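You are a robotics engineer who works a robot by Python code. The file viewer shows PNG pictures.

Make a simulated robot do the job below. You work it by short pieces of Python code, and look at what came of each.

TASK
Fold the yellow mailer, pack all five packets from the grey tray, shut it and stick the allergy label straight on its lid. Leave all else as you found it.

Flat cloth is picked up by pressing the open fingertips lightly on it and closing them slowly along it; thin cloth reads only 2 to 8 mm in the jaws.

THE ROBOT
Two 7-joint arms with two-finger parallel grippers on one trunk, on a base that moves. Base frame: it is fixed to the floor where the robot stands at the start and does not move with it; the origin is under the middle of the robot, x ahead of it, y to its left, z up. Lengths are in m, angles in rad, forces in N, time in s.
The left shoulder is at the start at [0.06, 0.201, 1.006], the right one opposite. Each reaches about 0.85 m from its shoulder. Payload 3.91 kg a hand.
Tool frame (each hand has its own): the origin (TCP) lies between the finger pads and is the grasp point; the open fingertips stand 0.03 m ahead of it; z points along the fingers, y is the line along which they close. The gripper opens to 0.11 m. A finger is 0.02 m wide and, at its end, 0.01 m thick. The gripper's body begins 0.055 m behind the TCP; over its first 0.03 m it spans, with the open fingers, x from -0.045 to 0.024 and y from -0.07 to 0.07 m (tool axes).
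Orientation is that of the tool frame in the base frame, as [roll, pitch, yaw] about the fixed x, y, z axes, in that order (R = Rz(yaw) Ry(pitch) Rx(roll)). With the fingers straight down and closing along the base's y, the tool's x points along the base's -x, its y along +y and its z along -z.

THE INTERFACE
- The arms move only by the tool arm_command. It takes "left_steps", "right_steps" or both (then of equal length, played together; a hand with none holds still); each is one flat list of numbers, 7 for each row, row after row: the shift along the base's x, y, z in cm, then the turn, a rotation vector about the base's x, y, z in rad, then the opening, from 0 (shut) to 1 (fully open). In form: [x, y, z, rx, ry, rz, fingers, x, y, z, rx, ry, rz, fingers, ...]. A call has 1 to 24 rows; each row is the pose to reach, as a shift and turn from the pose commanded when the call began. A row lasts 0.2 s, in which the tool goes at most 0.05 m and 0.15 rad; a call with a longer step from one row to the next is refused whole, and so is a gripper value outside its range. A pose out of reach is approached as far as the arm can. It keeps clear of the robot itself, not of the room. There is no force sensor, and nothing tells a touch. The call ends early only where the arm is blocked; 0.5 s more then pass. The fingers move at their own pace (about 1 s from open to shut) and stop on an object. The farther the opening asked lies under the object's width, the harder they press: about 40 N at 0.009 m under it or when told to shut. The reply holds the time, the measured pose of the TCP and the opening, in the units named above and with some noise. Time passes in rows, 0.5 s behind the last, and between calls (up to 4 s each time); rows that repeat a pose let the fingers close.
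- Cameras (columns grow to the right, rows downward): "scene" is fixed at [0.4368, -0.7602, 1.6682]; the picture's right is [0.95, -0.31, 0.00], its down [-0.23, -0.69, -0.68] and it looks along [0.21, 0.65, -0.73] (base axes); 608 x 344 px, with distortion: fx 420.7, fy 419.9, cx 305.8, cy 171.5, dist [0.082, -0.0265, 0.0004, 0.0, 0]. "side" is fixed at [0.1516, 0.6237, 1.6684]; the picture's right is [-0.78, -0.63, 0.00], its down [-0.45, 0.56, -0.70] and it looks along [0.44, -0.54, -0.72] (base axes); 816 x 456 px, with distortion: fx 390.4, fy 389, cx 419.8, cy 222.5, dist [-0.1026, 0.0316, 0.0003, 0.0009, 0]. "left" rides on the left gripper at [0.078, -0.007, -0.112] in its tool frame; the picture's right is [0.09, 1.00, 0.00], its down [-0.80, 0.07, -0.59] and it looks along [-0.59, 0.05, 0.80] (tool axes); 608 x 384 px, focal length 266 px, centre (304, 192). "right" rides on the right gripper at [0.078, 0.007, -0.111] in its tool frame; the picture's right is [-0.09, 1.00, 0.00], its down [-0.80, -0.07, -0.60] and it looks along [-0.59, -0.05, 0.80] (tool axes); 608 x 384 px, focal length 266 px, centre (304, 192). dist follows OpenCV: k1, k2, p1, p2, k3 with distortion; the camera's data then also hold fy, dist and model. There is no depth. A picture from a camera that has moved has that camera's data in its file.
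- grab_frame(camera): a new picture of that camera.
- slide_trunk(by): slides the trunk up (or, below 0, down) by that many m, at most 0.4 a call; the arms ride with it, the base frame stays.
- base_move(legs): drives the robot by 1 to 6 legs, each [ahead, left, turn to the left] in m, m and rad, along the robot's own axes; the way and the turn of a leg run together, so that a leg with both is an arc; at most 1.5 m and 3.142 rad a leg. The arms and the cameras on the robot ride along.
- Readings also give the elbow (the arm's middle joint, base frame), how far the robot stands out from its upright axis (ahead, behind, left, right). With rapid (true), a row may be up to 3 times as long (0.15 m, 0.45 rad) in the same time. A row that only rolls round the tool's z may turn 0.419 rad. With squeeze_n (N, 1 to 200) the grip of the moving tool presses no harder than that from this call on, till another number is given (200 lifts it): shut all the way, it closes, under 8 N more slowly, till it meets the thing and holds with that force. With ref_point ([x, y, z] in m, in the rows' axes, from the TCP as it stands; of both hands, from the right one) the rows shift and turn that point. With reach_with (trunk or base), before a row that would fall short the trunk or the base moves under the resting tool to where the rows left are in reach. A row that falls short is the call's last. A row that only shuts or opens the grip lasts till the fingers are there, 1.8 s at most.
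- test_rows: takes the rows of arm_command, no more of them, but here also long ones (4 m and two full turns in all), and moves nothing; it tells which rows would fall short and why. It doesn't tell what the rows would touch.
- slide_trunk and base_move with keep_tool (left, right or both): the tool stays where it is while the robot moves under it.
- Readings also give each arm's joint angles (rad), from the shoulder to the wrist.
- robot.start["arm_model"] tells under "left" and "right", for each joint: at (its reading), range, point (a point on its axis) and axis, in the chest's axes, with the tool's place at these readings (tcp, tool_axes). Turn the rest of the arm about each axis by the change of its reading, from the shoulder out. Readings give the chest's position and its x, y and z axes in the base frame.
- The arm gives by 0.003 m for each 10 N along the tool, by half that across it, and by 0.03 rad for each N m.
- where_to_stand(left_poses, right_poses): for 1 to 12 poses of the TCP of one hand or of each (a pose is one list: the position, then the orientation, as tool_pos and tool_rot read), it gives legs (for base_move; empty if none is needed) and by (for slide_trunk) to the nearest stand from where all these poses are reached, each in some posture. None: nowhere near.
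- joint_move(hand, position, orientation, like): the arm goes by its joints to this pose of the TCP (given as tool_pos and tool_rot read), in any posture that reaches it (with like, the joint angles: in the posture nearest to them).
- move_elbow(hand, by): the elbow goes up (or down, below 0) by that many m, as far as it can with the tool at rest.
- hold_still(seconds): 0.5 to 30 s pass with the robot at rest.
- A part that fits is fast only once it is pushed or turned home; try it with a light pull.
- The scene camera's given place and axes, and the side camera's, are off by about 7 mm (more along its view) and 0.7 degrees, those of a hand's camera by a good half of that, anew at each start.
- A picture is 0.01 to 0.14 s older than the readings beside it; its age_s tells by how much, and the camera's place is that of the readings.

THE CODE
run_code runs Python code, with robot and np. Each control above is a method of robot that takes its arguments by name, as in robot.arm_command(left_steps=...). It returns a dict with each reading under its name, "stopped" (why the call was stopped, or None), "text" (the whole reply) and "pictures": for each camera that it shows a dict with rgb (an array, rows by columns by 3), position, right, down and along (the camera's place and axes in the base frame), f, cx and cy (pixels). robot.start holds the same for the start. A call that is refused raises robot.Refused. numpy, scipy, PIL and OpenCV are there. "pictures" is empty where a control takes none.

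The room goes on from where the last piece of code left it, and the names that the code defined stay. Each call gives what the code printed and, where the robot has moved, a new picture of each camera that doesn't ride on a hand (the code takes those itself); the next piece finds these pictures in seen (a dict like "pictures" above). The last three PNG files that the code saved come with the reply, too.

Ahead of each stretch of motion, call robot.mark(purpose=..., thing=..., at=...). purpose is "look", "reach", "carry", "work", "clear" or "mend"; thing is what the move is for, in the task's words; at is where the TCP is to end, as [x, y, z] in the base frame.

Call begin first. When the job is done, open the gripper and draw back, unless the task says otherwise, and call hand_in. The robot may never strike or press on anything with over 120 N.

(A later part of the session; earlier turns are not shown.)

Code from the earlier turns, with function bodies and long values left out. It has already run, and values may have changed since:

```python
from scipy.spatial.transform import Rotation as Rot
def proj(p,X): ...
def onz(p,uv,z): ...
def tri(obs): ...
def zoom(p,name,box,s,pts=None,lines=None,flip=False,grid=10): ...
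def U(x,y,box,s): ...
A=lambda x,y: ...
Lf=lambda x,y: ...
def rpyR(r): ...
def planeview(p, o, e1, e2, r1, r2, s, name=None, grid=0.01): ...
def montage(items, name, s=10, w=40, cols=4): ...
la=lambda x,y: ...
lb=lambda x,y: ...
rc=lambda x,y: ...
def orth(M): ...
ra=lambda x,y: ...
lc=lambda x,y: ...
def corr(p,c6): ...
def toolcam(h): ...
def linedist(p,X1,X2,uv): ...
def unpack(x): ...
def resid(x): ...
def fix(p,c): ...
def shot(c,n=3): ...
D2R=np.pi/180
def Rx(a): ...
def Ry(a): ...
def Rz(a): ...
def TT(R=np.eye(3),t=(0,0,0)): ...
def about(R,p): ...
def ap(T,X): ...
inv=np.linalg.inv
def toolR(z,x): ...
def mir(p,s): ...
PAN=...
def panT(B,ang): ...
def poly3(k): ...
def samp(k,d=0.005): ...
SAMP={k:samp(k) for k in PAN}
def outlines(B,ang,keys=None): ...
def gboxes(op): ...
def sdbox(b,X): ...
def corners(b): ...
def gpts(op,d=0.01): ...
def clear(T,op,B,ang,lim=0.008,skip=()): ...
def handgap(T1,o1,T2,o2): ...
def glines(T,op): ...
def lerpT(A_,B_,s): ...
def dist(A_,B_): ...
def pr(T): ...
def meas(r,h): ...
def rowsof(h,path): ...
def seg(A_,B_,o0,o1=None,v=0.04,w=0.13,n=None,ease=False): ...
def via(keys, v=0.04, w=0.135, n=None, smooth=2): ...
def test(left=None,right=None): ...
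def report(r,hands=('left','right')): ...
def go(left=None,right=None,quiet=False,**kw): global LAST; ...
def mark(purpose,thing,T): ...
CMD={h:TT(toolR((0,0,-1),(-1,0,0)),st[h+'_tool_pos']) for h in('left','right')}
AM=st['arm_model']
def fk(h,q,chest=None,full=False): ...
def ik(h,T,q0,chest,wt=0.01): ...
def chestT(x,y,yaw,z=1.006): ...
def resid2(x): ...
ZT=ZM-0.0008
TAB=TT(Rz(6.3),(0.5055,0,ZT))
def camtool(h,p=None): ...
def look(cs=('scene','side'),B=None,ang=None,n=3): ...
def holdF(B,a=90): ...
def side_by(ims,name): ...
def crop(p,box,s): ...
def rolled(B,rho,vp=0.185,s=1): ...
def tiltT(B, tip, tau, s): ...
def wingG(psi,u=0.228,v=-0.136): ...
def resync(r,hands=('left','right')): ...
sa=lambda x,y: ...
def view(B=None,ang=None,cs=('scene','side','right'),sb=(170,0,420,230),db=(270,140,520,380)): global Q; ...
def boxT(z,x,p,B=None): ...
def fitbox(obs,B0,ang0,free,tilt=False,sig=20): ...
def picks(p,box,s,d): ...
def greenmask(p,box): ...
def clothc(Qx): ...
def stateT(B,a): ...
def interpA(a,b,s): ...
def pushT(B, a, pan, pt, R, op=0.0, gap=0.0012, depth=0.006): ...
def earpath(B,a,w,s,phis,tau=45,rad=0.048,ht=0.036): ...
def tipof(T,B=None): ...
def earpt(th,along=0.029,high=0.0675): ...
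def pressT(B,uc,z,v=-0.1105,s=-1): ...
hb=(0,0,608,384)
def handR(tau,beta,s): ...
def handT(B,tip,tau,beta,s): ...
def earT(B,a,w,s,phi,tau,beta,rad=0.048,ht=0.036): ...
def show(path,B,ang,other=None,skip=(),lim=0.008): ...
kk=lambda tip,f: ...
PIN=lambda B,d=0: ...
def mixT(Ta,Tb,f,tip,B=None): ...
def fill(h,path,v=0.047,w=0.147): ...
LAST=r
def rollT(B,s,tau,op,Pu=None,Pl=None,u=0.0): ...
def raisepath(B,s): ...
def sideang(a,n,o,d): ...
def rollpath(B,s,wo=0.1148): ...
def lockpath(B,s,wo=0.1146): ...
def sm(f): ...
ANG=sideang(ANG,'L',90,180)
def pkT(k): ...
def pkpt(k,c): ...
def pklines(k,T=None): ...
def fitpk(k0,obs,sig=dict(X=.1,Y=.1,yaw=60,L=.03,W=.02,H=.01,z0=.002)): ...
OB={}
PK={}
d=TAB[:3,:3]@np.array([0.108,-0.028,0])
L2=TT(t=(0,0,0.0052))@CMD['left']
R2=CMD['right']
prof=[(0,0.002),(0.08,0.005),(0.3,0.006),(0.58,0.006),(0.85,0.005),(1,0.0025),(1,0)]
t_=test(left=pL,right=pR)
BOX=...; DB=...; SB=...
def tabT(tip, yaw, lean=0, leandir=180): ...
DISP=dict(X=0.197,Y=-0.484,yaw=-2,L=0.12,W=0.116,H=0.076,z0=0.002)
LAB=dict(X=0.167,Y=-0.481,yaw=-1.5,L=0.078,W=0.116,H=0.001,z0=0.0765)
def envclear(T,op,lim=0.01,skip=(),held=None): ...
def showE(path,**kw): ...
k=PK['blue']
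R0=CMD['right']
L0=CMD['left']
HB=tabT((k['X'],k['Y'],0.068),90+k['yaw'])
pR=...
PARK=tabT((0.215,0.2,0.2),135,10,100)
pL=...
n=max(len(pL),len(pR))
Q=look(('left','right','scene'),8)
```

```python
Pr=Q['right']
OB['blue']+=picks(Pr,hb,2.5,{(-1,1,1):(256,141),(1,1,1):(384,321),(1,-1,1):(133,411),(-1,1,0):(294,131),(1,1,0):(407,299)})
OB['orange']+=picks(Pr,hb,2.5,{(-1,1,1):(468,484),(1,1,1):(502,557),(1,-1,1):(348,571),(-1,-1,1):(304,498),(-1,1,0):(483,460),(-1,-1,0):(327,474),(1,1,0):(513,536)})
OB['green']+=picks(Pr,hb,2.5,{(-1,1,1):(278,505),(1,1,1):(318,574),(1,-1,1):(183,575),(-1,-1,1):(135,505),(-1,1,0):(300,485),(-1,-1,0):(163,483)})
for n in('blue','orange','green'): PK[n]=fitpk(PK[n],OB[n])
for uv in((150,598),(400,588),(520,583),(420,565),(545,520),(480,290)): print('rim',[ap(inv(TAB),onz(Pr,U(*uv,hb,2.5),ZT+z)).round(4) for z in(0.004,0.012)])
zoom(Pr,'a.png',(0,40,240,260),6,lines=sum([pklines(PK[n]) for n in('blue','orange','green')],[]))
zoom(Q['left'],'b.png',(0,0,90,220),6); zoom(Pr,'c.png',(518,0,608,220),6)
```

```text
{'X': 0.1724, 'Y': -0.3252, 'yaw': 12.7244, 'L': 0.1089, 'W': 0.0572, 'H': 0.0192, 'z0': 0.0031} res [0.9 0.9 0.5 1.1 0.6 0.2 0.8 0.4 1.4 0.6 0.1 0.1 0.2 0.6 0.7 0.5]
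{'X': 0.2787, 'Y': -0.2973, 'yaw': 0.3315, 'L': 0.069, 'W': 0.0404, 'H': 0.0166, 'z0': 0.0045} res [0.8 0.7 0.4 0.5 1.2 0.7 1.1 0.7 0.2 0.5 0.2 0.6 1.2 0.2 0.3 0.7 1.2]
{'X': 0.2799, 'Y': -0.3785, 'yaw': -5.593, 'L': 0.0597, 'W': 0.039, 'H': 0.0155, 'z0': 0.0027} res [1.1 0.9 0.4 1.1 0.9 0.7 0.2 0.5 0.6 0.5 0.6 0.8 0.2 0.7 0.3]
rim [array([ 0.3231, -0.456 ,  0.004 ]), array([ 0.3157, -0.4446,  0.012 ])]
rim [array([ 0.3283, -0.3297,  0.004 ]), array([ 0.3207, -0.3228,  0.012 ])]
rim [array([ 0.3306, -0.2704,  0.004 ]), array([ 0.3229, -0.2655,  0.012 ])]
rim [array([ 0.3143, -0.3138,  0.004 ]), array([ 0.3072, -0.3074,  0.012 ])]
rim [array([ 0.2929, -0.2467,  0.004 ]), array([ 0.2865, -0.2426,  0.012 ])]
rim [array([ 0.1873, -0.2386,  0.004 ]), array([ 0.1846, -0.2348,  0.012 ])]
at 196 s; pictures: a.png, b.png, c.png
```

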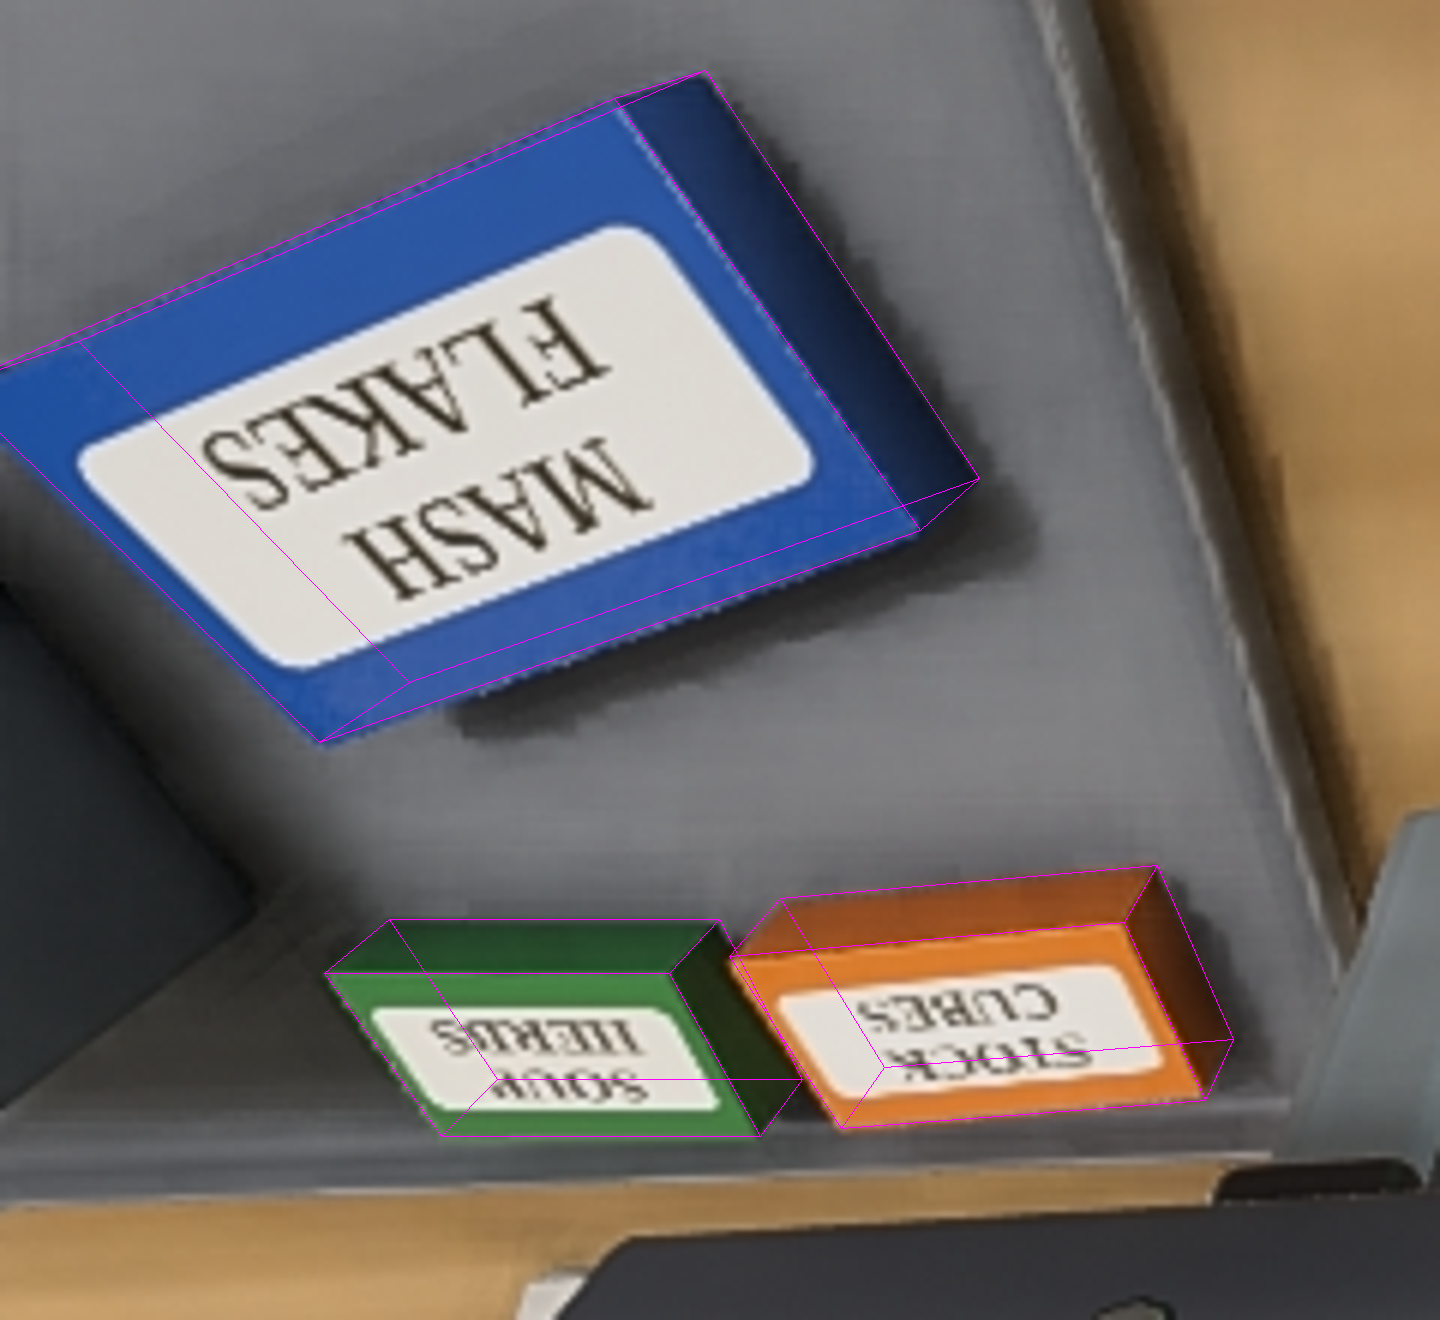

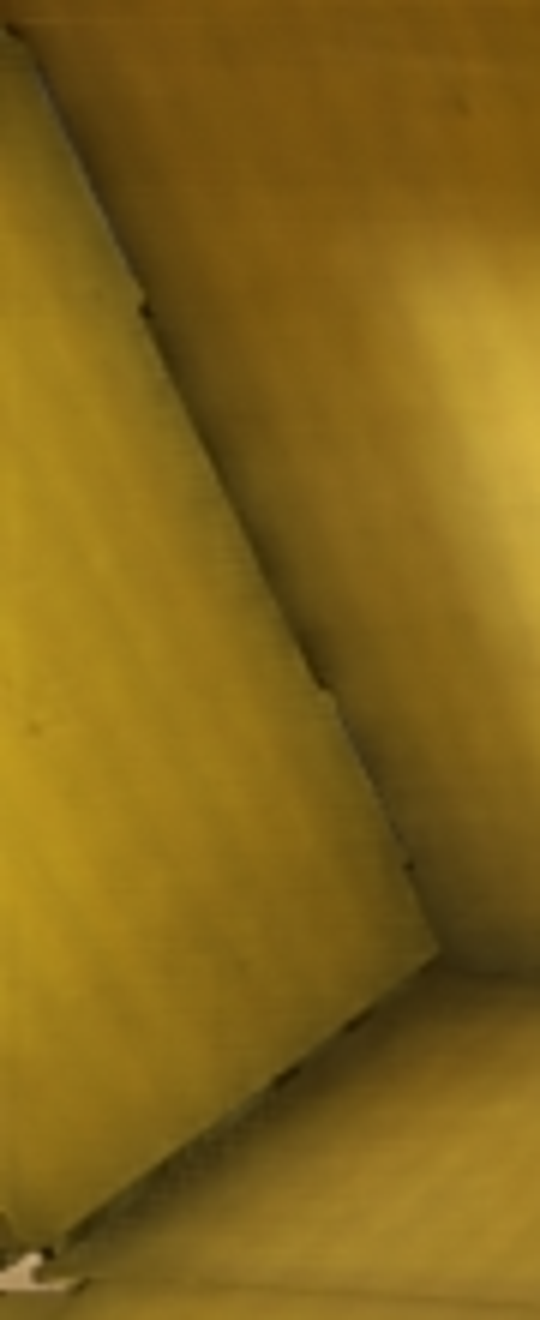

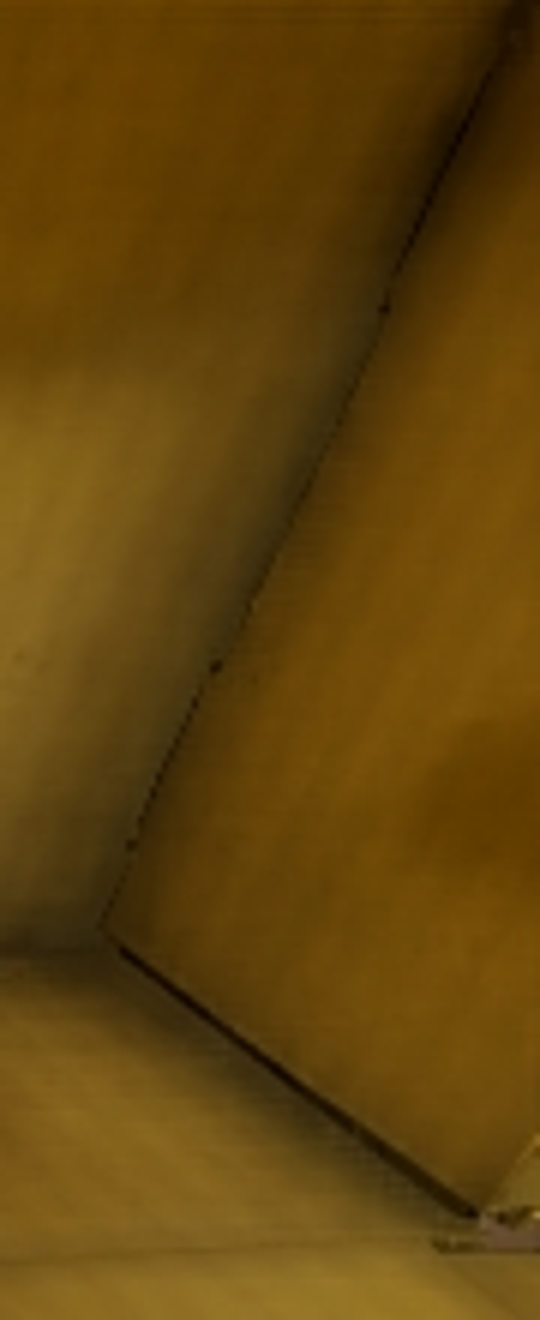

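```python
BIAS={'right':np.array([-0.0015,-0.0018,0.0015]),'left':np.array([-0.0012,0.0,0.0003])}
def cb(h,T): return TT(t=-BIAS[h])@T
k=PK['blue']; GB=tabT((k['X'],k['Y'],0.0085),90+k['yaw'])
pR2=pR[3:-1]+[(cb('right',TT(t=(0,0,dz))@GB),0.08) for dz in(0.056,0.03,0.01,0)]+[(cb('right',GB),0)]
pL2=pL[3:]
print(len(fill('right',pR2)),len(pR2)); showE(pR2[-5:-1],skip=('blue',))
mark('reach','blue packet (mash flakes)',GB)
r=go(left=pL2,right=pR2,squeeze_n=15)
Q=look(('right',),6); zoom(Q['right'],'a.png',hb,2.5,lines=sum([pklines(PK[n]) for n in('blue','orange','green')],[]))
```

```text
14 14
[ 0.1741 -0.3236  0.063 ] 0.08 {}
[ 0.1741 -0.3236  0.037 ] 0.08 {}
[ 0.1741 -0.3236  0.017 ] 0.08 {}
[ 0.1741 -0.3236  0.007 ] 0.08 {'table': 7.0}
TEXT: left joints allow a turn about the tool's z of: [2.793, -3.491] | right joints allow a turn about the tool's z of: [2.618, -4.363]
left pos [0.6938 0.2287 1.0897] err mm [-2.   1.3  0.9] deg [ 0.11  0.48 -0.11] open 0.0281 q [-0.11  0.73  0.48  0.93 -0.48  1.6  -0.3 ]
right pos [ 0.7117 -0.3047  0.8971] err mm [-2.4 -2.2  0.8] deg [-0.07  0.38 -0.1 ] open 0.0571 q [ 0.27  0.66 -0.21  1.22 -0.22  1.13  1.  ]
t 202.0 stopped None chest [0.1427, 0.076, 1.0063]
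at 202 s; pictures: scene, side, a.png
```

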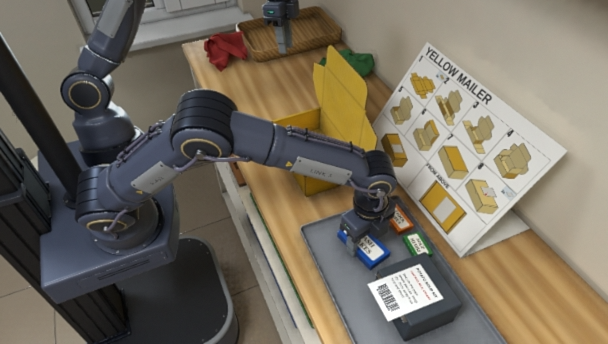

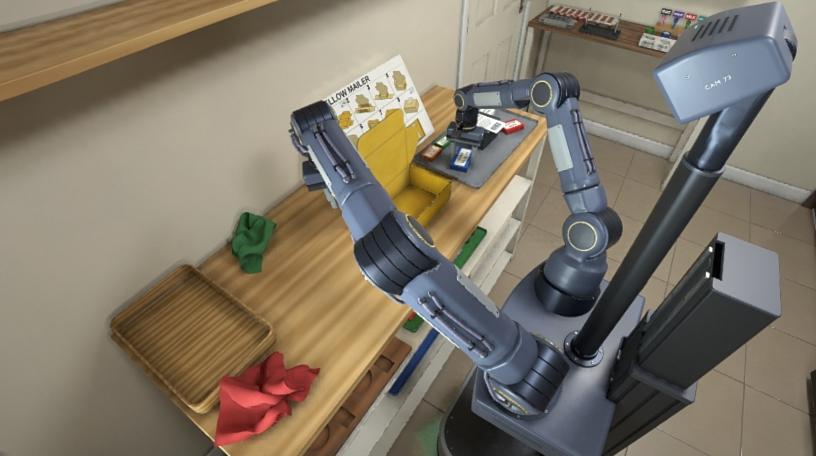

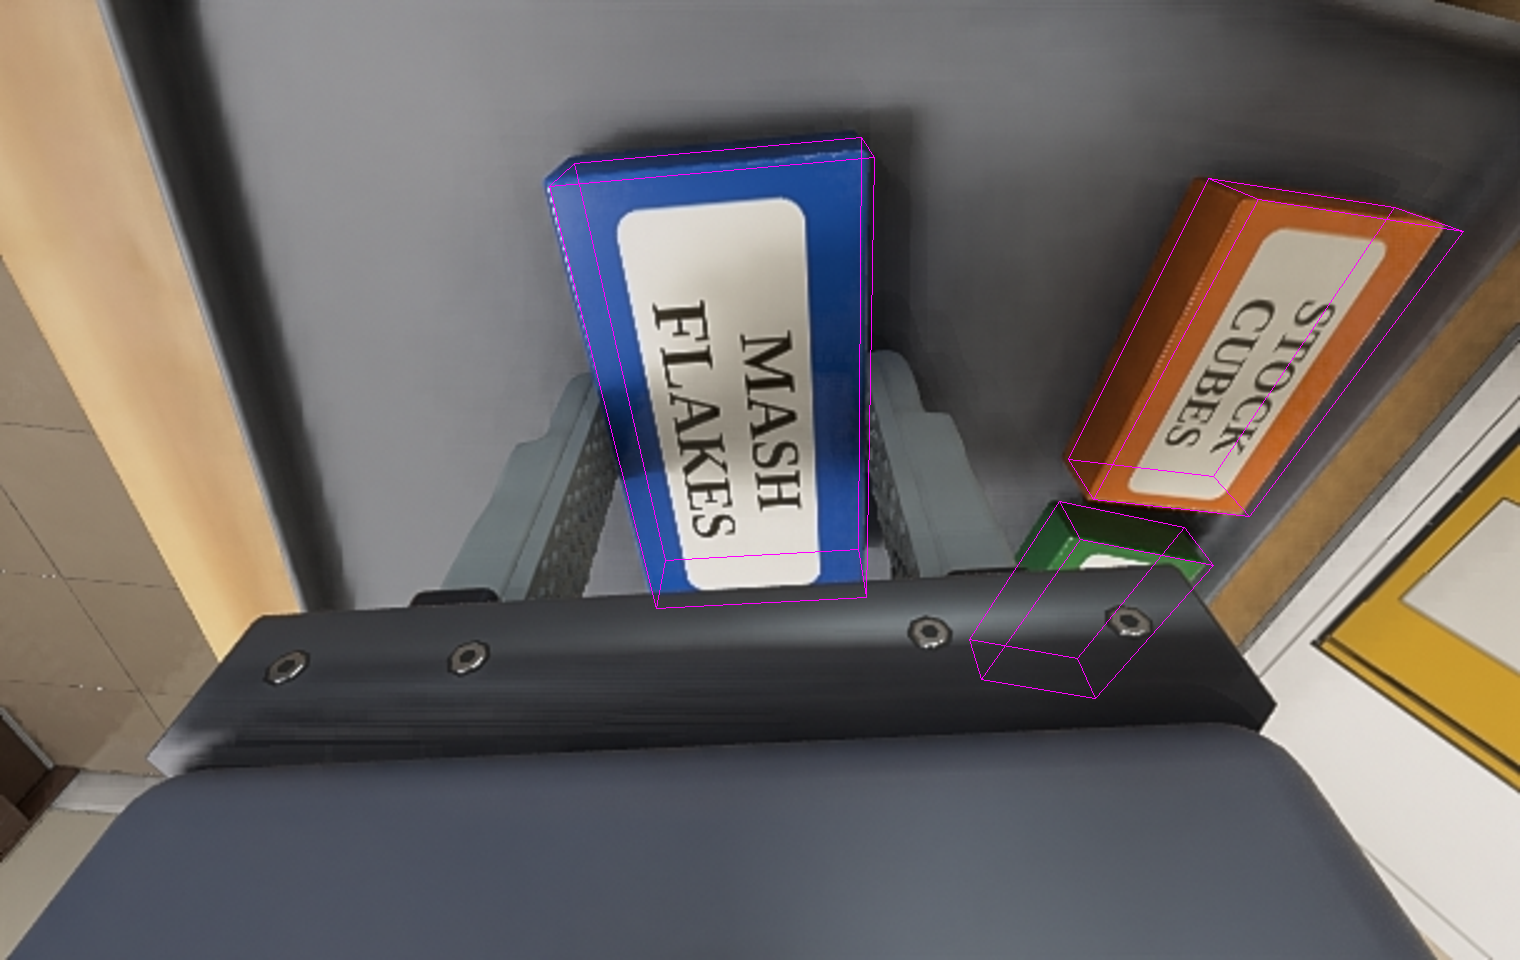

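```python
PK['orange']['X']-=0.001; PK['green']['X']-=0.0005
def place_pose(name,G,u,v,z,yaw):
    # tool pose that puts the packet's base centre at (u,v,z) of the box, turned by yaw
    return BOX@TT(Rz(yaw),(u,v,z))@inv(G)
def carry(name,T0,Tp,mids,top=0.09,v=0.04):
    up=lambda T,dz: TT(t=(0,0,dz))@T
    keys=[T0,up(T0,0.04)]+mids+[up(Tp,top),up(Tp,0.02)]
    return via([(T,0) for T in keys],v=v,w=0.14,smooth=1)+[(up(Tp,0.007),0),(Tp,0)]
k=PK['blue']; T0=meas(LAST,'right'); T0=lerpT(T0,camtool('right'),0.5); G=inv(T0)@pkT(k)
Tp=place_pose('blue',G,0.006,0.045,0.0018,90); print(tipof(Tp),pr(Tp))
P=carry('blue',T0,Tp,[tabT((0.168,-0.29,0.10),115),tabT((0.172,-0.15,0.112),155),tabT((0.186,-0.03,0.108),176)])
showE([(T,0.057) for T,_ in P],skip=('blue',),held=(k,G),lim=0.012)
pR=[(cb('right',T),o) for T,o in P]
pO=[(pR[-1][0],0.073)]+[(TT(t=TAB[:3,:3]@np.array([dx,dy,dz]))@pR[-1][0],0.073) for dx,dy,dz in((0,0,0.025),(-0.003,0,0.06),(-0.012,-0.01,0.095))]
showE(pO,skip=('blue',),lim=0.012)
print(len(pR),len(fill('right',pR)),test(right=pR+pO), min(handgap(T,0.06,CMD['left'],0.028) for T,_ in pR+pO))
```

```text
[0.0054 0.044  0.0065] [0.6972, 0.0355, 0.8966, -3.1341, -0.0016, -3.033]
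[ 0.1711 -0.3226  0.0454] 0.057 {}
[ 0.1694 -0.3044  0.0783] 0.057 {}
[ 0.1683 -0.2812  0.0998] 0.057 {}
[ 0.169  -0.2548  0.103 ] 0.057 {}
[ 0.1698 -0.2282  0.1053] 0.057 {}
[ 0.1705 -0.2017  0.1076] 0.057 {}
[ 0.1713 -0.1751  0.1098] 0.057 {}
[ 0.1727 -0.1459  0.1115] 0.057 {}
[ 0.1768 -0.1085  0.1106] 0.057 {}
[ 0.1812 -0.0709  0.1094] 0.057 {}
[ 0.1859 -0.0335  0.1074] 0.057 {}
[0.1922 0.0024 0.0985] 0.057 {}
[0.1944 0.014  0.0651] 0.057 {}
[0.1944 0.014  0.0273] 0.057 {'held:back': 11.7}
[0.1944 0.014  0.0143] 0.057 {'held:base': 8.8, 'held:back': 11.3}
[0.1944 0.014  0.0073] 0.057 {'held:base': 1.8, 'held:back': 11.2, 'tip+:base': 6.2, 'tip-:base': 6.7, 'table': 7.0}
[0.1961 0.0156 0.0058] 0.073 {'tip+:base': 4.6, 'tip-:base': 5.2, 'fin+:spL': 10.4, 'car+:spL': 8.9, 'fin+:inL': 10.4, 'car+:inL': 8.9, 'table': 5.4}
[0.1961 0.0156 0.0308] 0.073 {'fin+:spL': 10.6, 'fin+:inL': 10.6}
[0.1931 0.0156 0.0658] 0.073 {}
[0.1841 0.0056 0.1008] 0.073 {}
16 16 every row is in reach 0.08667706088656865
at 202 s; pictures: scene, side
```

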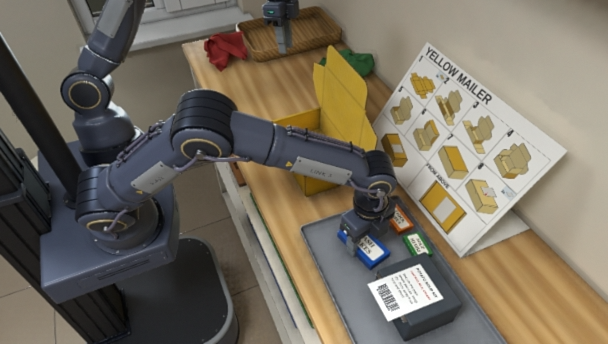

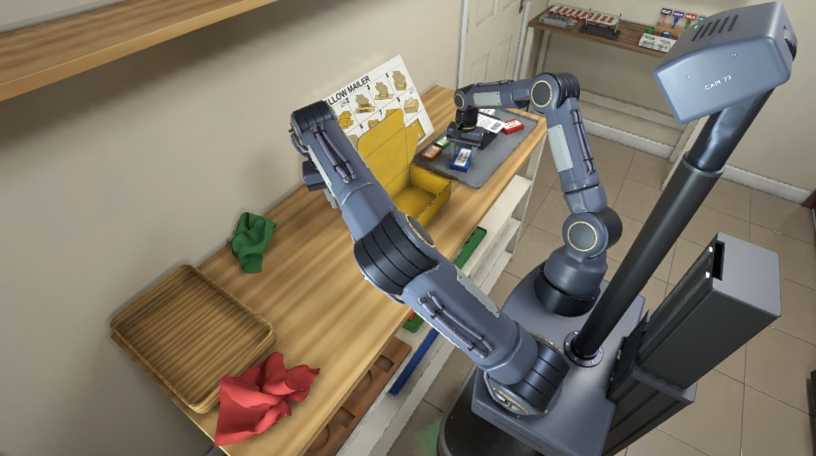

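```python
mark('carry','blue packet into the yellow mailer',Tp)
r=go(right=pR)
def placed(name,G):
    T=inv(TAB)@meas(LAST,'right')@G; k=PK[name]; k.update(X=T[0,3],Y=T[1,3],yaw=np.arctan2(T[1,0],T[0,0])/D2R,z0=T[2,3]); print(name,{a:round(float(b),4) for a,b in k.items()})
placed('blue',G); PK['blue']['z0']=0.0016
mark('clear','blue packet',pO[-1][0])
r=go(right=pO)
Q=look(('right','scene'),6); zoom(Q['right'],'a.png',hb,2.5,lines=pklines(PK['blue'])+outlines(BOX,ANG,['base','front','inL','inR']))
```

```text
TEXT: right joints allow a turn about the tool's z of: [3.316, -3.84]
right pos [0.6969 0.0367 0.8974] err mm [-1.8 -0.6  2.3] deg [-0.22 -0.17 -0.17] open 0.0571 q [-0.2   0.82  0.1   1.36 -0.48  1.12  0.52]
t 205.7 stopped None chest [0.1421, 0.0775, 1.0055]
blue {'X': 0.1949, 'Y': 0.0161, 'yaw': 89.8278, 'L': 0.1089, 'W': 0.0572, 'H': 0.0192, 'z0': 0.0034}
TEXT: right joints allow a turn about the tool's z of: [3.316, -3.84]
right pos [0.686  0.0248 0.9919] err mm [-1.9 -1.2  1.8] deg [-0.39 -0.19  0.  ] open 0.0728 q [-0.24  0.67  0.12  1.29 -0.43  1.33  0.47]
t 207.7 stopped None chest [0.142, 0.0775, 1.0055]
at 208 s; pictures: scene, side, a.png
```

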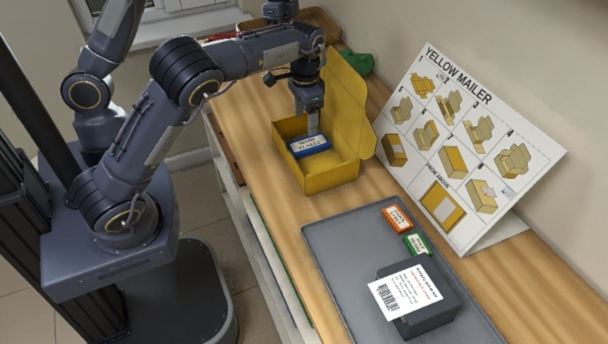

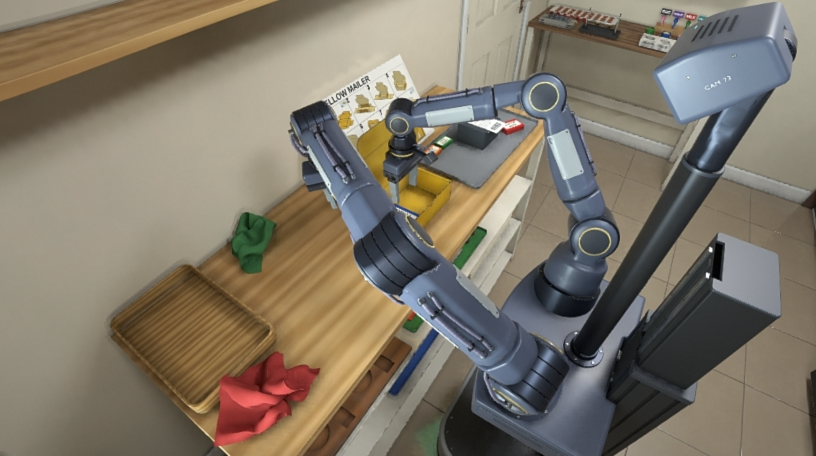

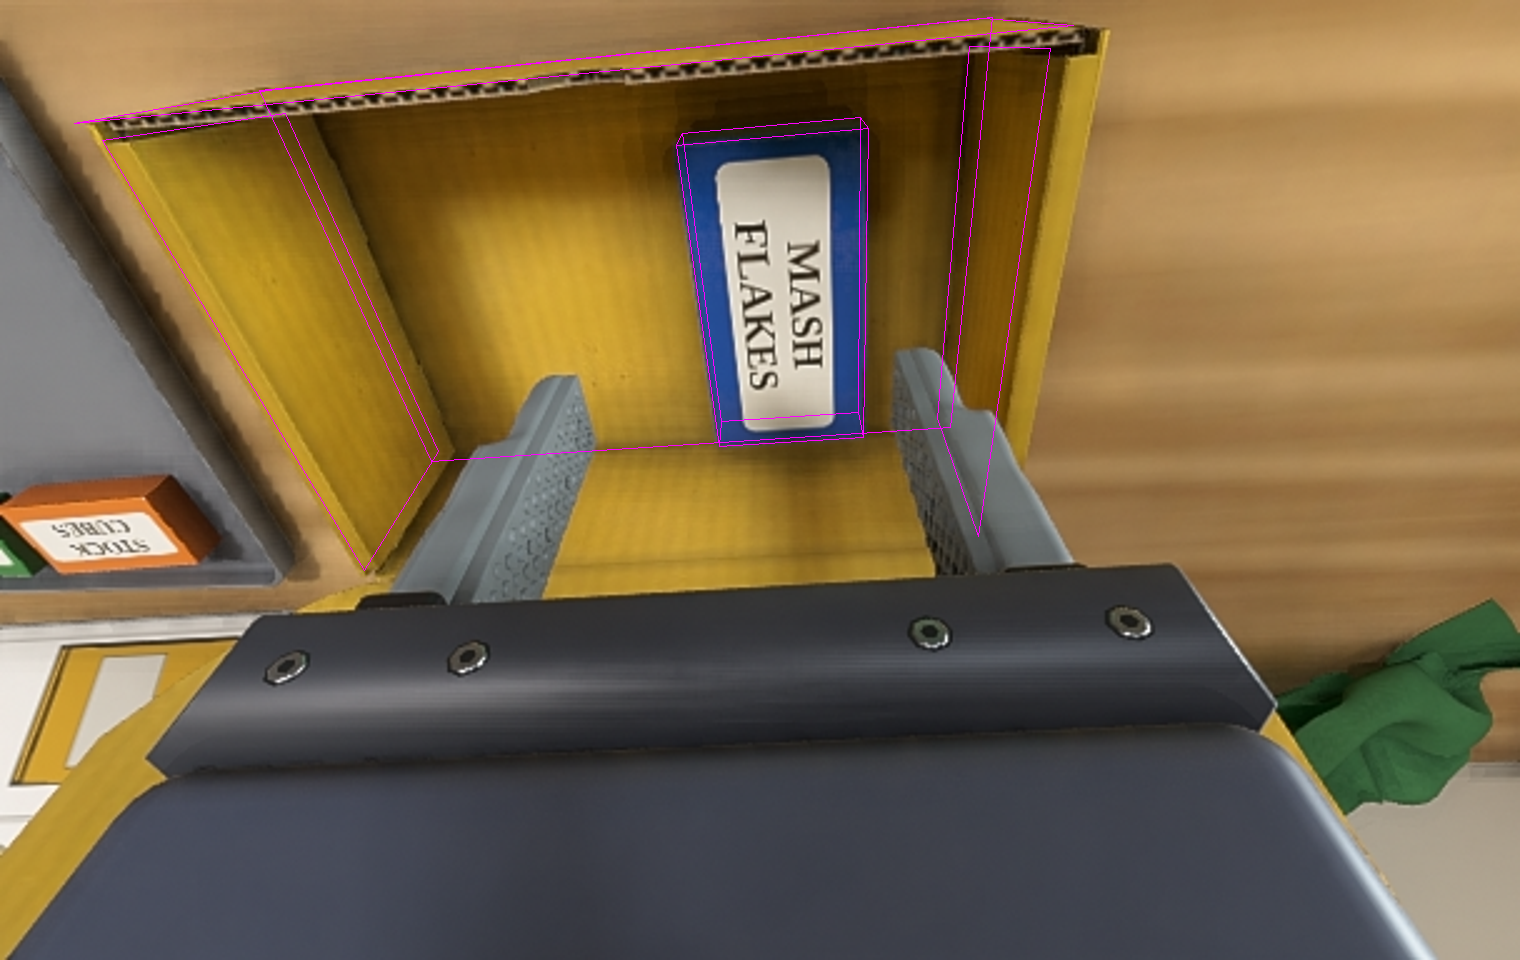

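```python
view(BOX,ANG,cs=('scene','side','right'),sb=SB,db=DB)
```

```text
at 208 s; pictures: a.png, b.png, c.png
```

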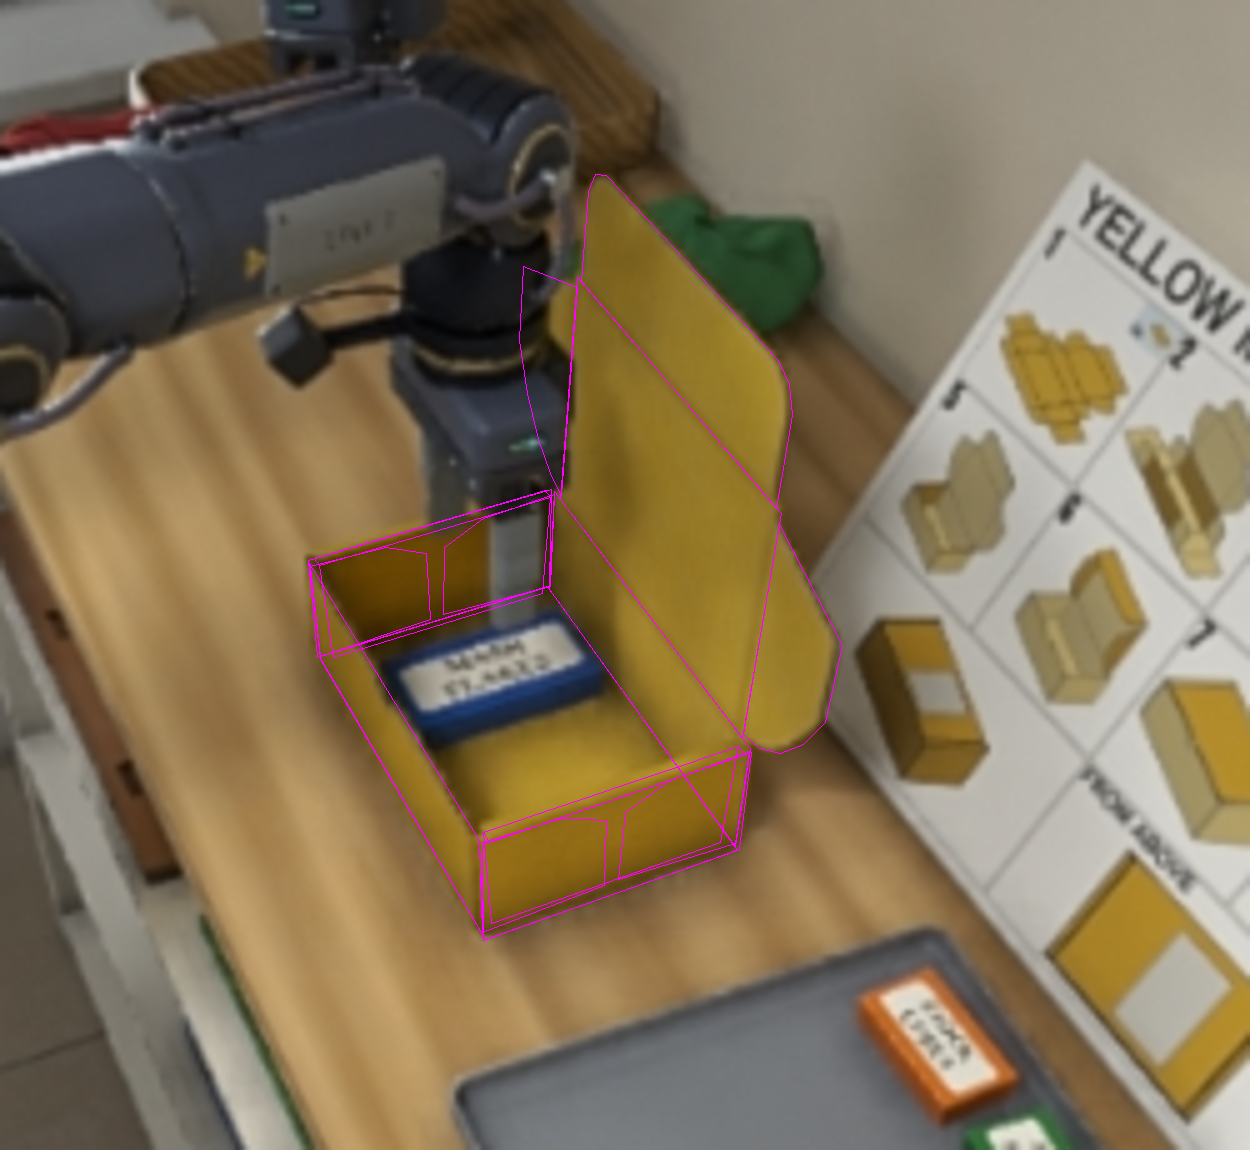

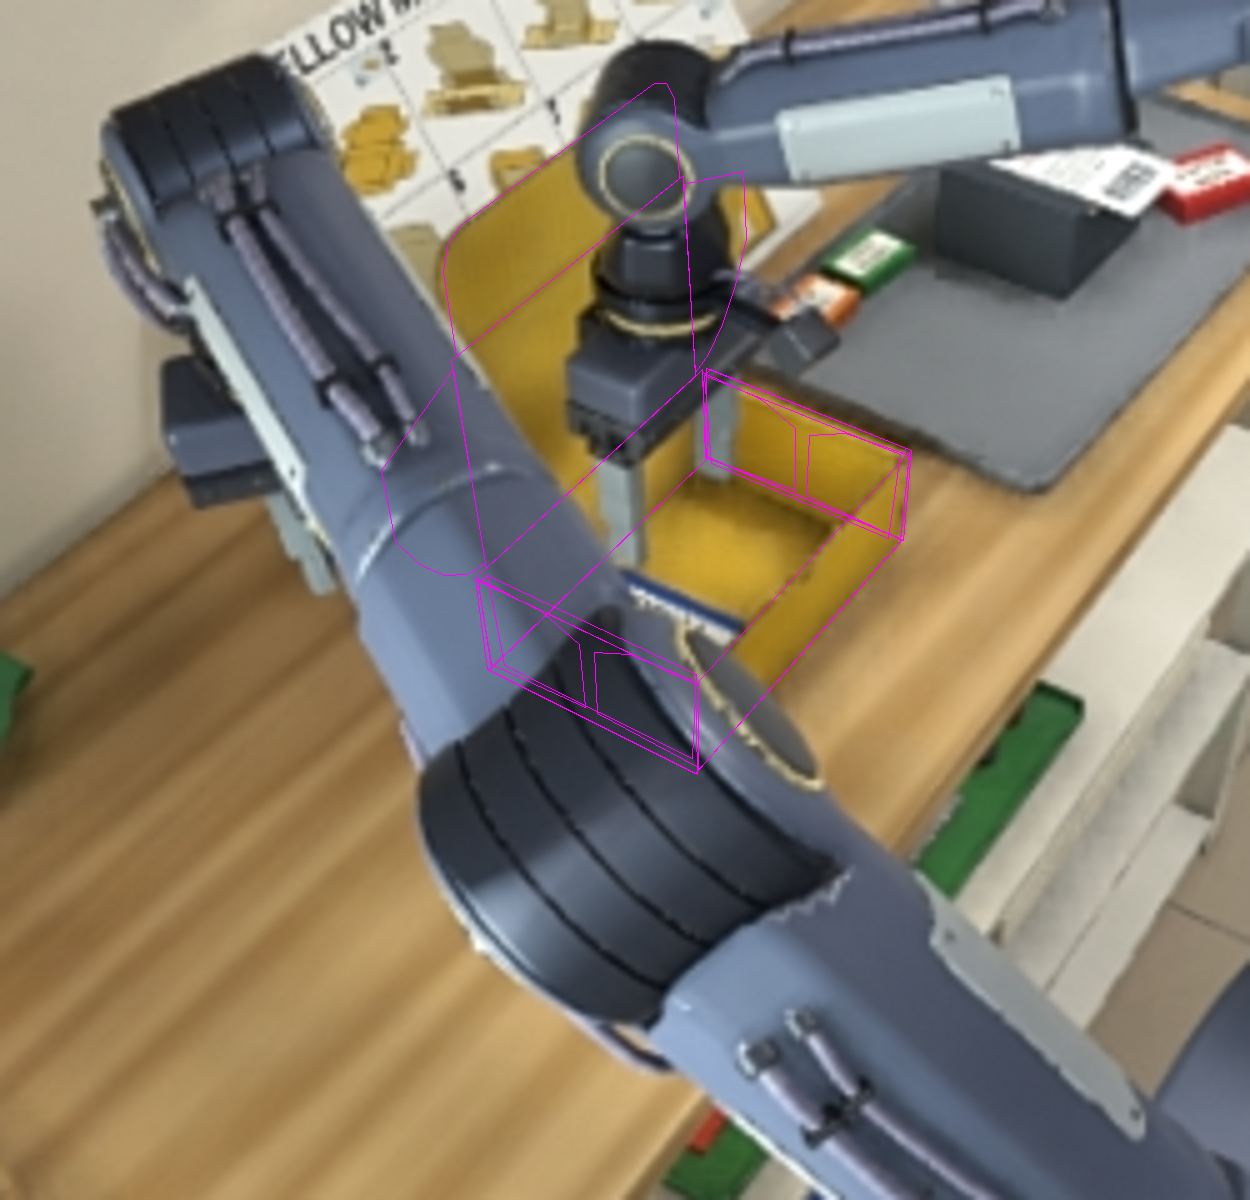

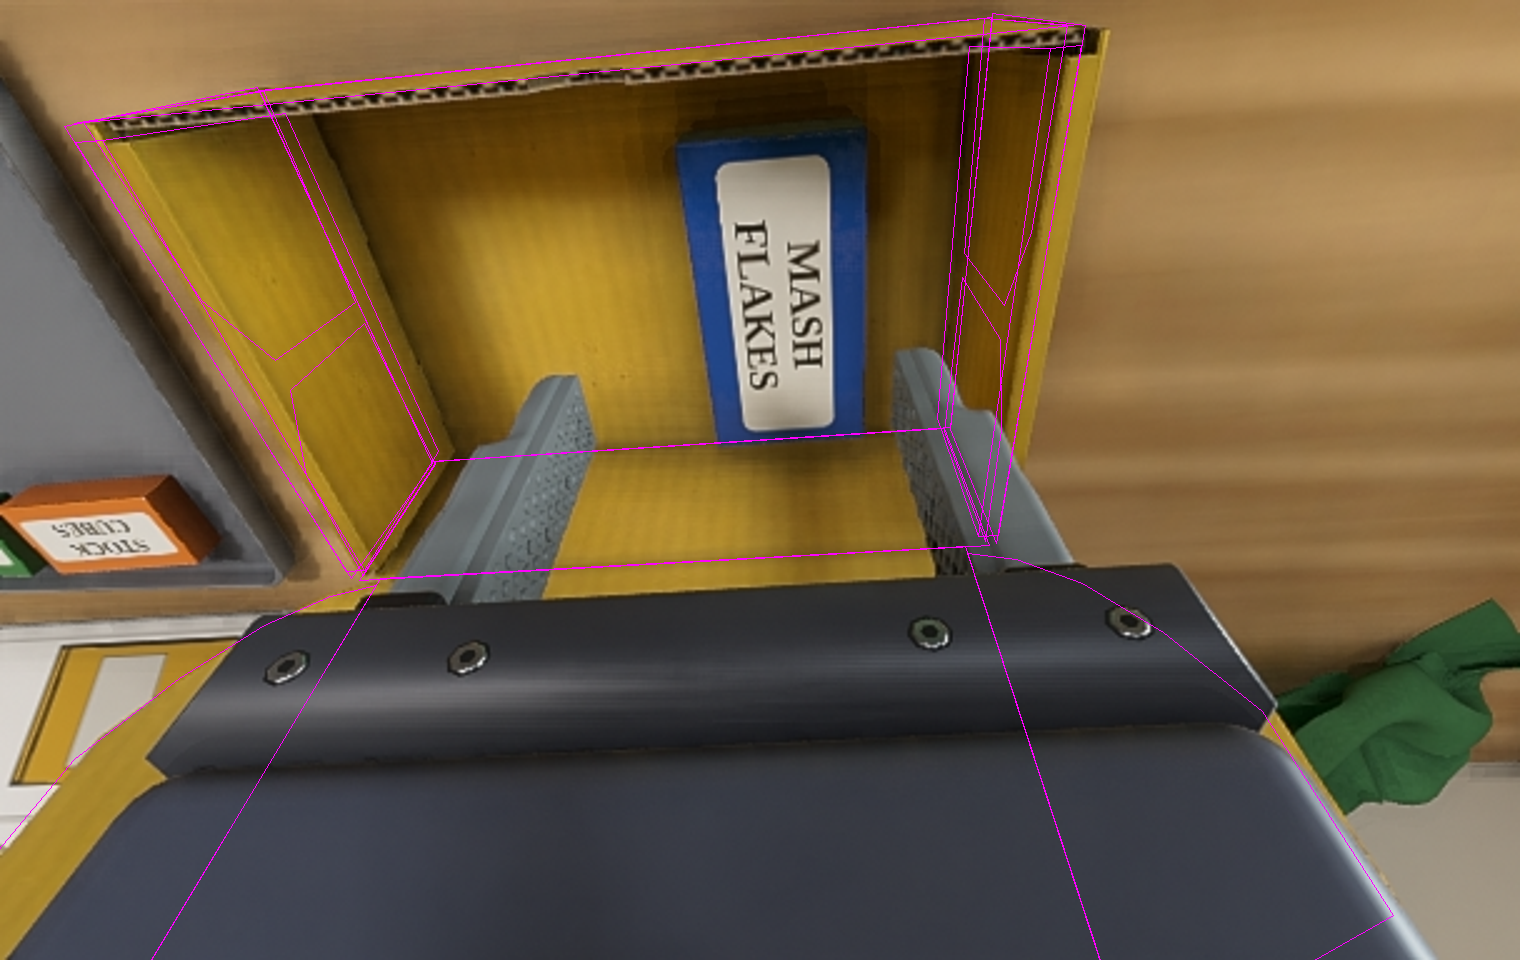

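```python
oS=picks(Q['scene'],SB,5,{('outR',-0.0725,-0.1135):(483,936),('outR',0.0725,-0.1135):(737,846),'oFL':(306,557),'wingR':(838,645),'oFR':(479,834),'lidfR':(775,508)})
oH=picks(Q['right'],hb,2.5,{'oFL':(1107,30),'oFR':(88,124),('spL',-0.069,0.1915):(1068,57),('spR',-0.069,-0.1915):(130,143),('spR',0.069,-0.1915):(378,566),'inBR':(456,452),'inFR':(317,117)})
B1,A1=fitbox(oS,BOX,ANG,[]); B2,A2=fitbox(oH,BOX,ANG,[]); B3,A3=fitbox(oS+oH,BOX,ANG,['lid'])
print(pr(camtool('right')),pr(meas(LAST,'right')))
kw=PK['white']; kr=PK['red']; kg=PK['green']
poses=[tabT((kw['X'],kw['Y'],0.008),270+kw['yaw']),tabT((kr['X'],kr['Y'],0.008),270+kr['yaw']),tabT((kg['X'],kg['Y'],0.008),90+kg['yaw']),tabT((0.195,0.016,0.03),180),tabT((0.262,-0.172,0.157),270,10,270)]
lp=[tabT((0.262,0.118,0.157),90,10,90),CMD['left']]
w=robot.where_to_stand(right_poses=[pr(T) for T in poses],left_poses=[pr(T) for T in lp]); print(w['text'])
```

```text
pose in TAB [ 0.1893 -0.0273  0.0008] [ 0.   0.  -0.2] {'front': 89.0, 'back': 88.5, 'earFR': 90.0, 'earBR': 90.0, 'earFL': 90.0, 'lid': -1.0, 'earBL': 90.0, 'outR': 90.0, 'spR': 90.0, 'inR': 90.0, 'outL': 90.0, 'spL': 90.0, 'inL': 90.0}
res [(('outR', -0.0725, -0.1135), 0.5), (('outR', 0.0725, -0.1135), 0.2), ('oFL', 0.4), ('wingR', 0.4), ('oFR', 1.3), ('lidfR', 0.5)]
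pose in TAB [ 0.1904 -0.0251 -0.0001] [ 0.2 -0.1 -0.2] {'front': 89.0, 'back': 88.5, 'earFR': 90.0, 'earBR': 90.0, 'earFL': 90.0, 'lid': -1.0, 'earBL': 90.0, 'outR': 90.0, 'spR': 90.0, 'inR': 90.0, 'outL': 90.0, 'spL': 90.0, 'inL': 90.0}
res [('oFL', 0.9), ('oFR', 2.3), (('spL', -0.069, 0.1915), 1.5), (('spR', -0.069, -0.1915), 0.6), (('spR', 0.069, -0.1915), 1.6), ('inBR', 2.3), ('inFR', 5.1)]
pose in TAB [ 0.1903 -0.0252 -0.0001] [ 0.3 -0.1 -0.1] {'front': 89.0, 'back': 88.5, 'earFR': 90.0, 'earBR': 90.0, 'earFL': 90.0, 'lid': -0.9, 'earBL': 90.0, 'outR': 90.0, 'spR': 90.0, 'inR': 90.0, 'outL': 90.0, 'spL': 90.0, 'inL': 90.0}
res [(('outR', -0.0725, -0.1135), 0.5), (('outR', 0.0725, -0.1135), 0.3), ('oFL', 0.6), ('wingR', 0.3), ('oFR', 1.1), ('lidfR', 0.5), ('oFL', 1.0), ('oFR', 2.4), (('spL', -0.069, 0.1915), 1.4), (('spR', -0.069, -0.1915), 0.6), (('spR', 0.069, -0.1915), 1.4), ('inBR', 2.2), ('inFR', 5.0)]
[0.6866, 0.0254, 0.9904, -3.1296, -0.0008, -3.0349] [0.686, 0.0248, 0.9919, -3.127, 0.001, -3.033]
legs: None
by: None
at 208 s; pictures: scene, side
```

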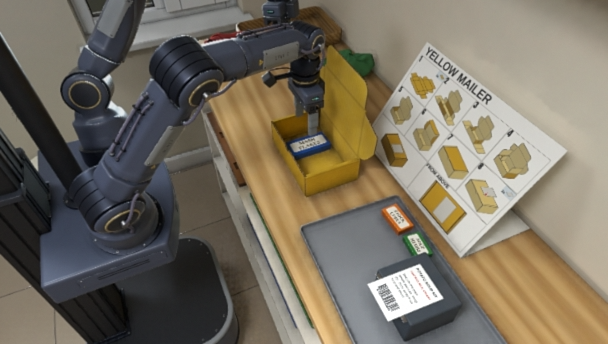

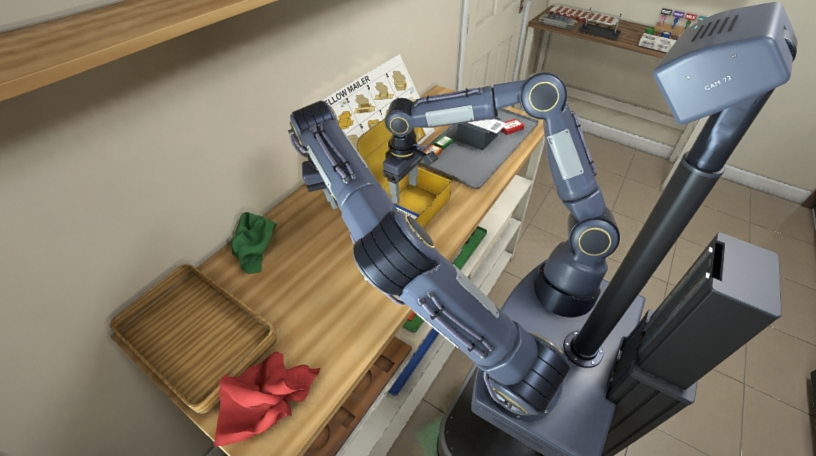

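```python
BOX=TAB@TT(Rz(-0.15),(0.1898,-0.0263,0.0008))
def reach(h,T,X,Y,yaw=6.3,z=1.006,q0=None):
    c=ap(TAB,(X,Y,0)); ch=chestT(c[0],c[1],yaw,z); q,e=ik(h,T,np.array(LAST[h+'_joint angles']) if q0 is None else q0,ch,wt=0.002)
    return q,e
names=['white','red','green','blueplace','wingR']
for X,Y in((-0.335,-0.10),(-0.32,-0.12),(-0.31,-0.15)):
    print(X,Y)
    for n,T in zip(names,poses): q,e=reach('right',T,X,Y); print('  ',n,round(e,4),q.round(2))
    for n,T in zip(('wingL','park'),lp): q,e=reach('left',T,X,Y); print('  ',n,round(e,4),q.round(2))
print(AM['right']['range'])
for n,T in zip(names,poses): print(n,robot.where_to_stand(right_poses=[pr(T)])['text'].replace('\n',' '))
print(robot.where_to_stand(right_poses=[pr(T) for T in poses[:4]])['text'])
```

```text
-0.335 -0.1
   white 0.0 [ 0.58  1.01  0.28  0.49 -0.55  1.51 -2.13]
   red 0.0 [ 0.73  0.56  0.24  1.32 -0.47  1.13 -1.47]
   green 0.0 [-0.03  0.89 -0.23  1.01 -0.18  1.22  1.62]
   blueplace 0.0 [-0.57  1.12  0.13  0.94 -0.41  1.32  0.79]
   wingR 0.0 [-0.1   0.88  0.51  0.82 -0.54  1.59 -1.1 ]
   wingL 0.0 [ 0.19  0.79  0.59  0.85 -0.57  1.64 -1.34]
   park 0.0 [ 0.3   0.57  0.46  0.95 -0.42  1.65 -0.74]
-0.32 -0.12
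   white 0.0 [ 0.61  0.9   0.33  0.73 -0.58  1.41 -2.04]
   red 0.0 [ 0.7   0.5   0.2   1.44 -0.45  1.08 -1.44]
   green 0.0 [-0.09  0.85 -0.25  1.12 -0.17  1.17  1.66]
   blueplace 0.0 [-0.61  1.13  0.13  0.94 -0.4   1.32  0.83]
   wingR 0.0 [-0.14  0.85  0.47  0.9  -0.5   1.55 -1.06]
   wingL 0.0 [ 0.25  0.73  0.6   0.93 -0.56  1.61 -1.36]
   park 0.0 [ 0.35  0.52  0.45  1.   -0.4   1.63 -0.78]
-0.31 -0.15
   white 0.0 [ 0.63  0.82  0.38  0.91 -0.61  1.34 -1.94]
   red 0.0 [ 0.65  0.44  0.18  1.55 -0.45  1.03 -1.38]
   green 0.0 [-0.16  0.84 -0.27  1.18 -0.16  1.14  1.71]
   blueplace 0.0 [-0.66  1.18  0.14  0.87 -0.4   1.35  0.86]
   wingR 0.0 [-0.17  0.87  0.52  0.91 -0.54  1.54 -0.98]
   wingL 0.0 [ 0.32  0.69  0.6   0.96 -0.55  1.61 -1.41]
   park 0.0 [ 0.41  0.5   0.44  0.99 -0.38  1.65 -0.85]
[[-2.25147, 2.25147], [-1.46608, 2.05949], [-2.56563, 2.56563], [0.03491, 2.6529], [-2.86234, 2.86234], [-2.00713, 2.00713], [-3.00197, 3.00197]]
white legs: [[0.0, -0.45, 0.0], [0.0, 0.0, 0.262]] by: 0.0
red legs: [[0.0, -0.225, 0.0]] by: 0.0
green legs: [[0.0, -0.15, 0.0], [0.0, 0.0, 0.524]] by: 0.1
blueplace legs: [] by: 0.0
wingR legs: [[0.0, 0.0, 0.524]] by: 0.1
legs: [[0.0, -0.3, 0.0], [0.0, 0.0, 0.524]]
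by: 0.1
at 208 s; pictures: scene, side
```

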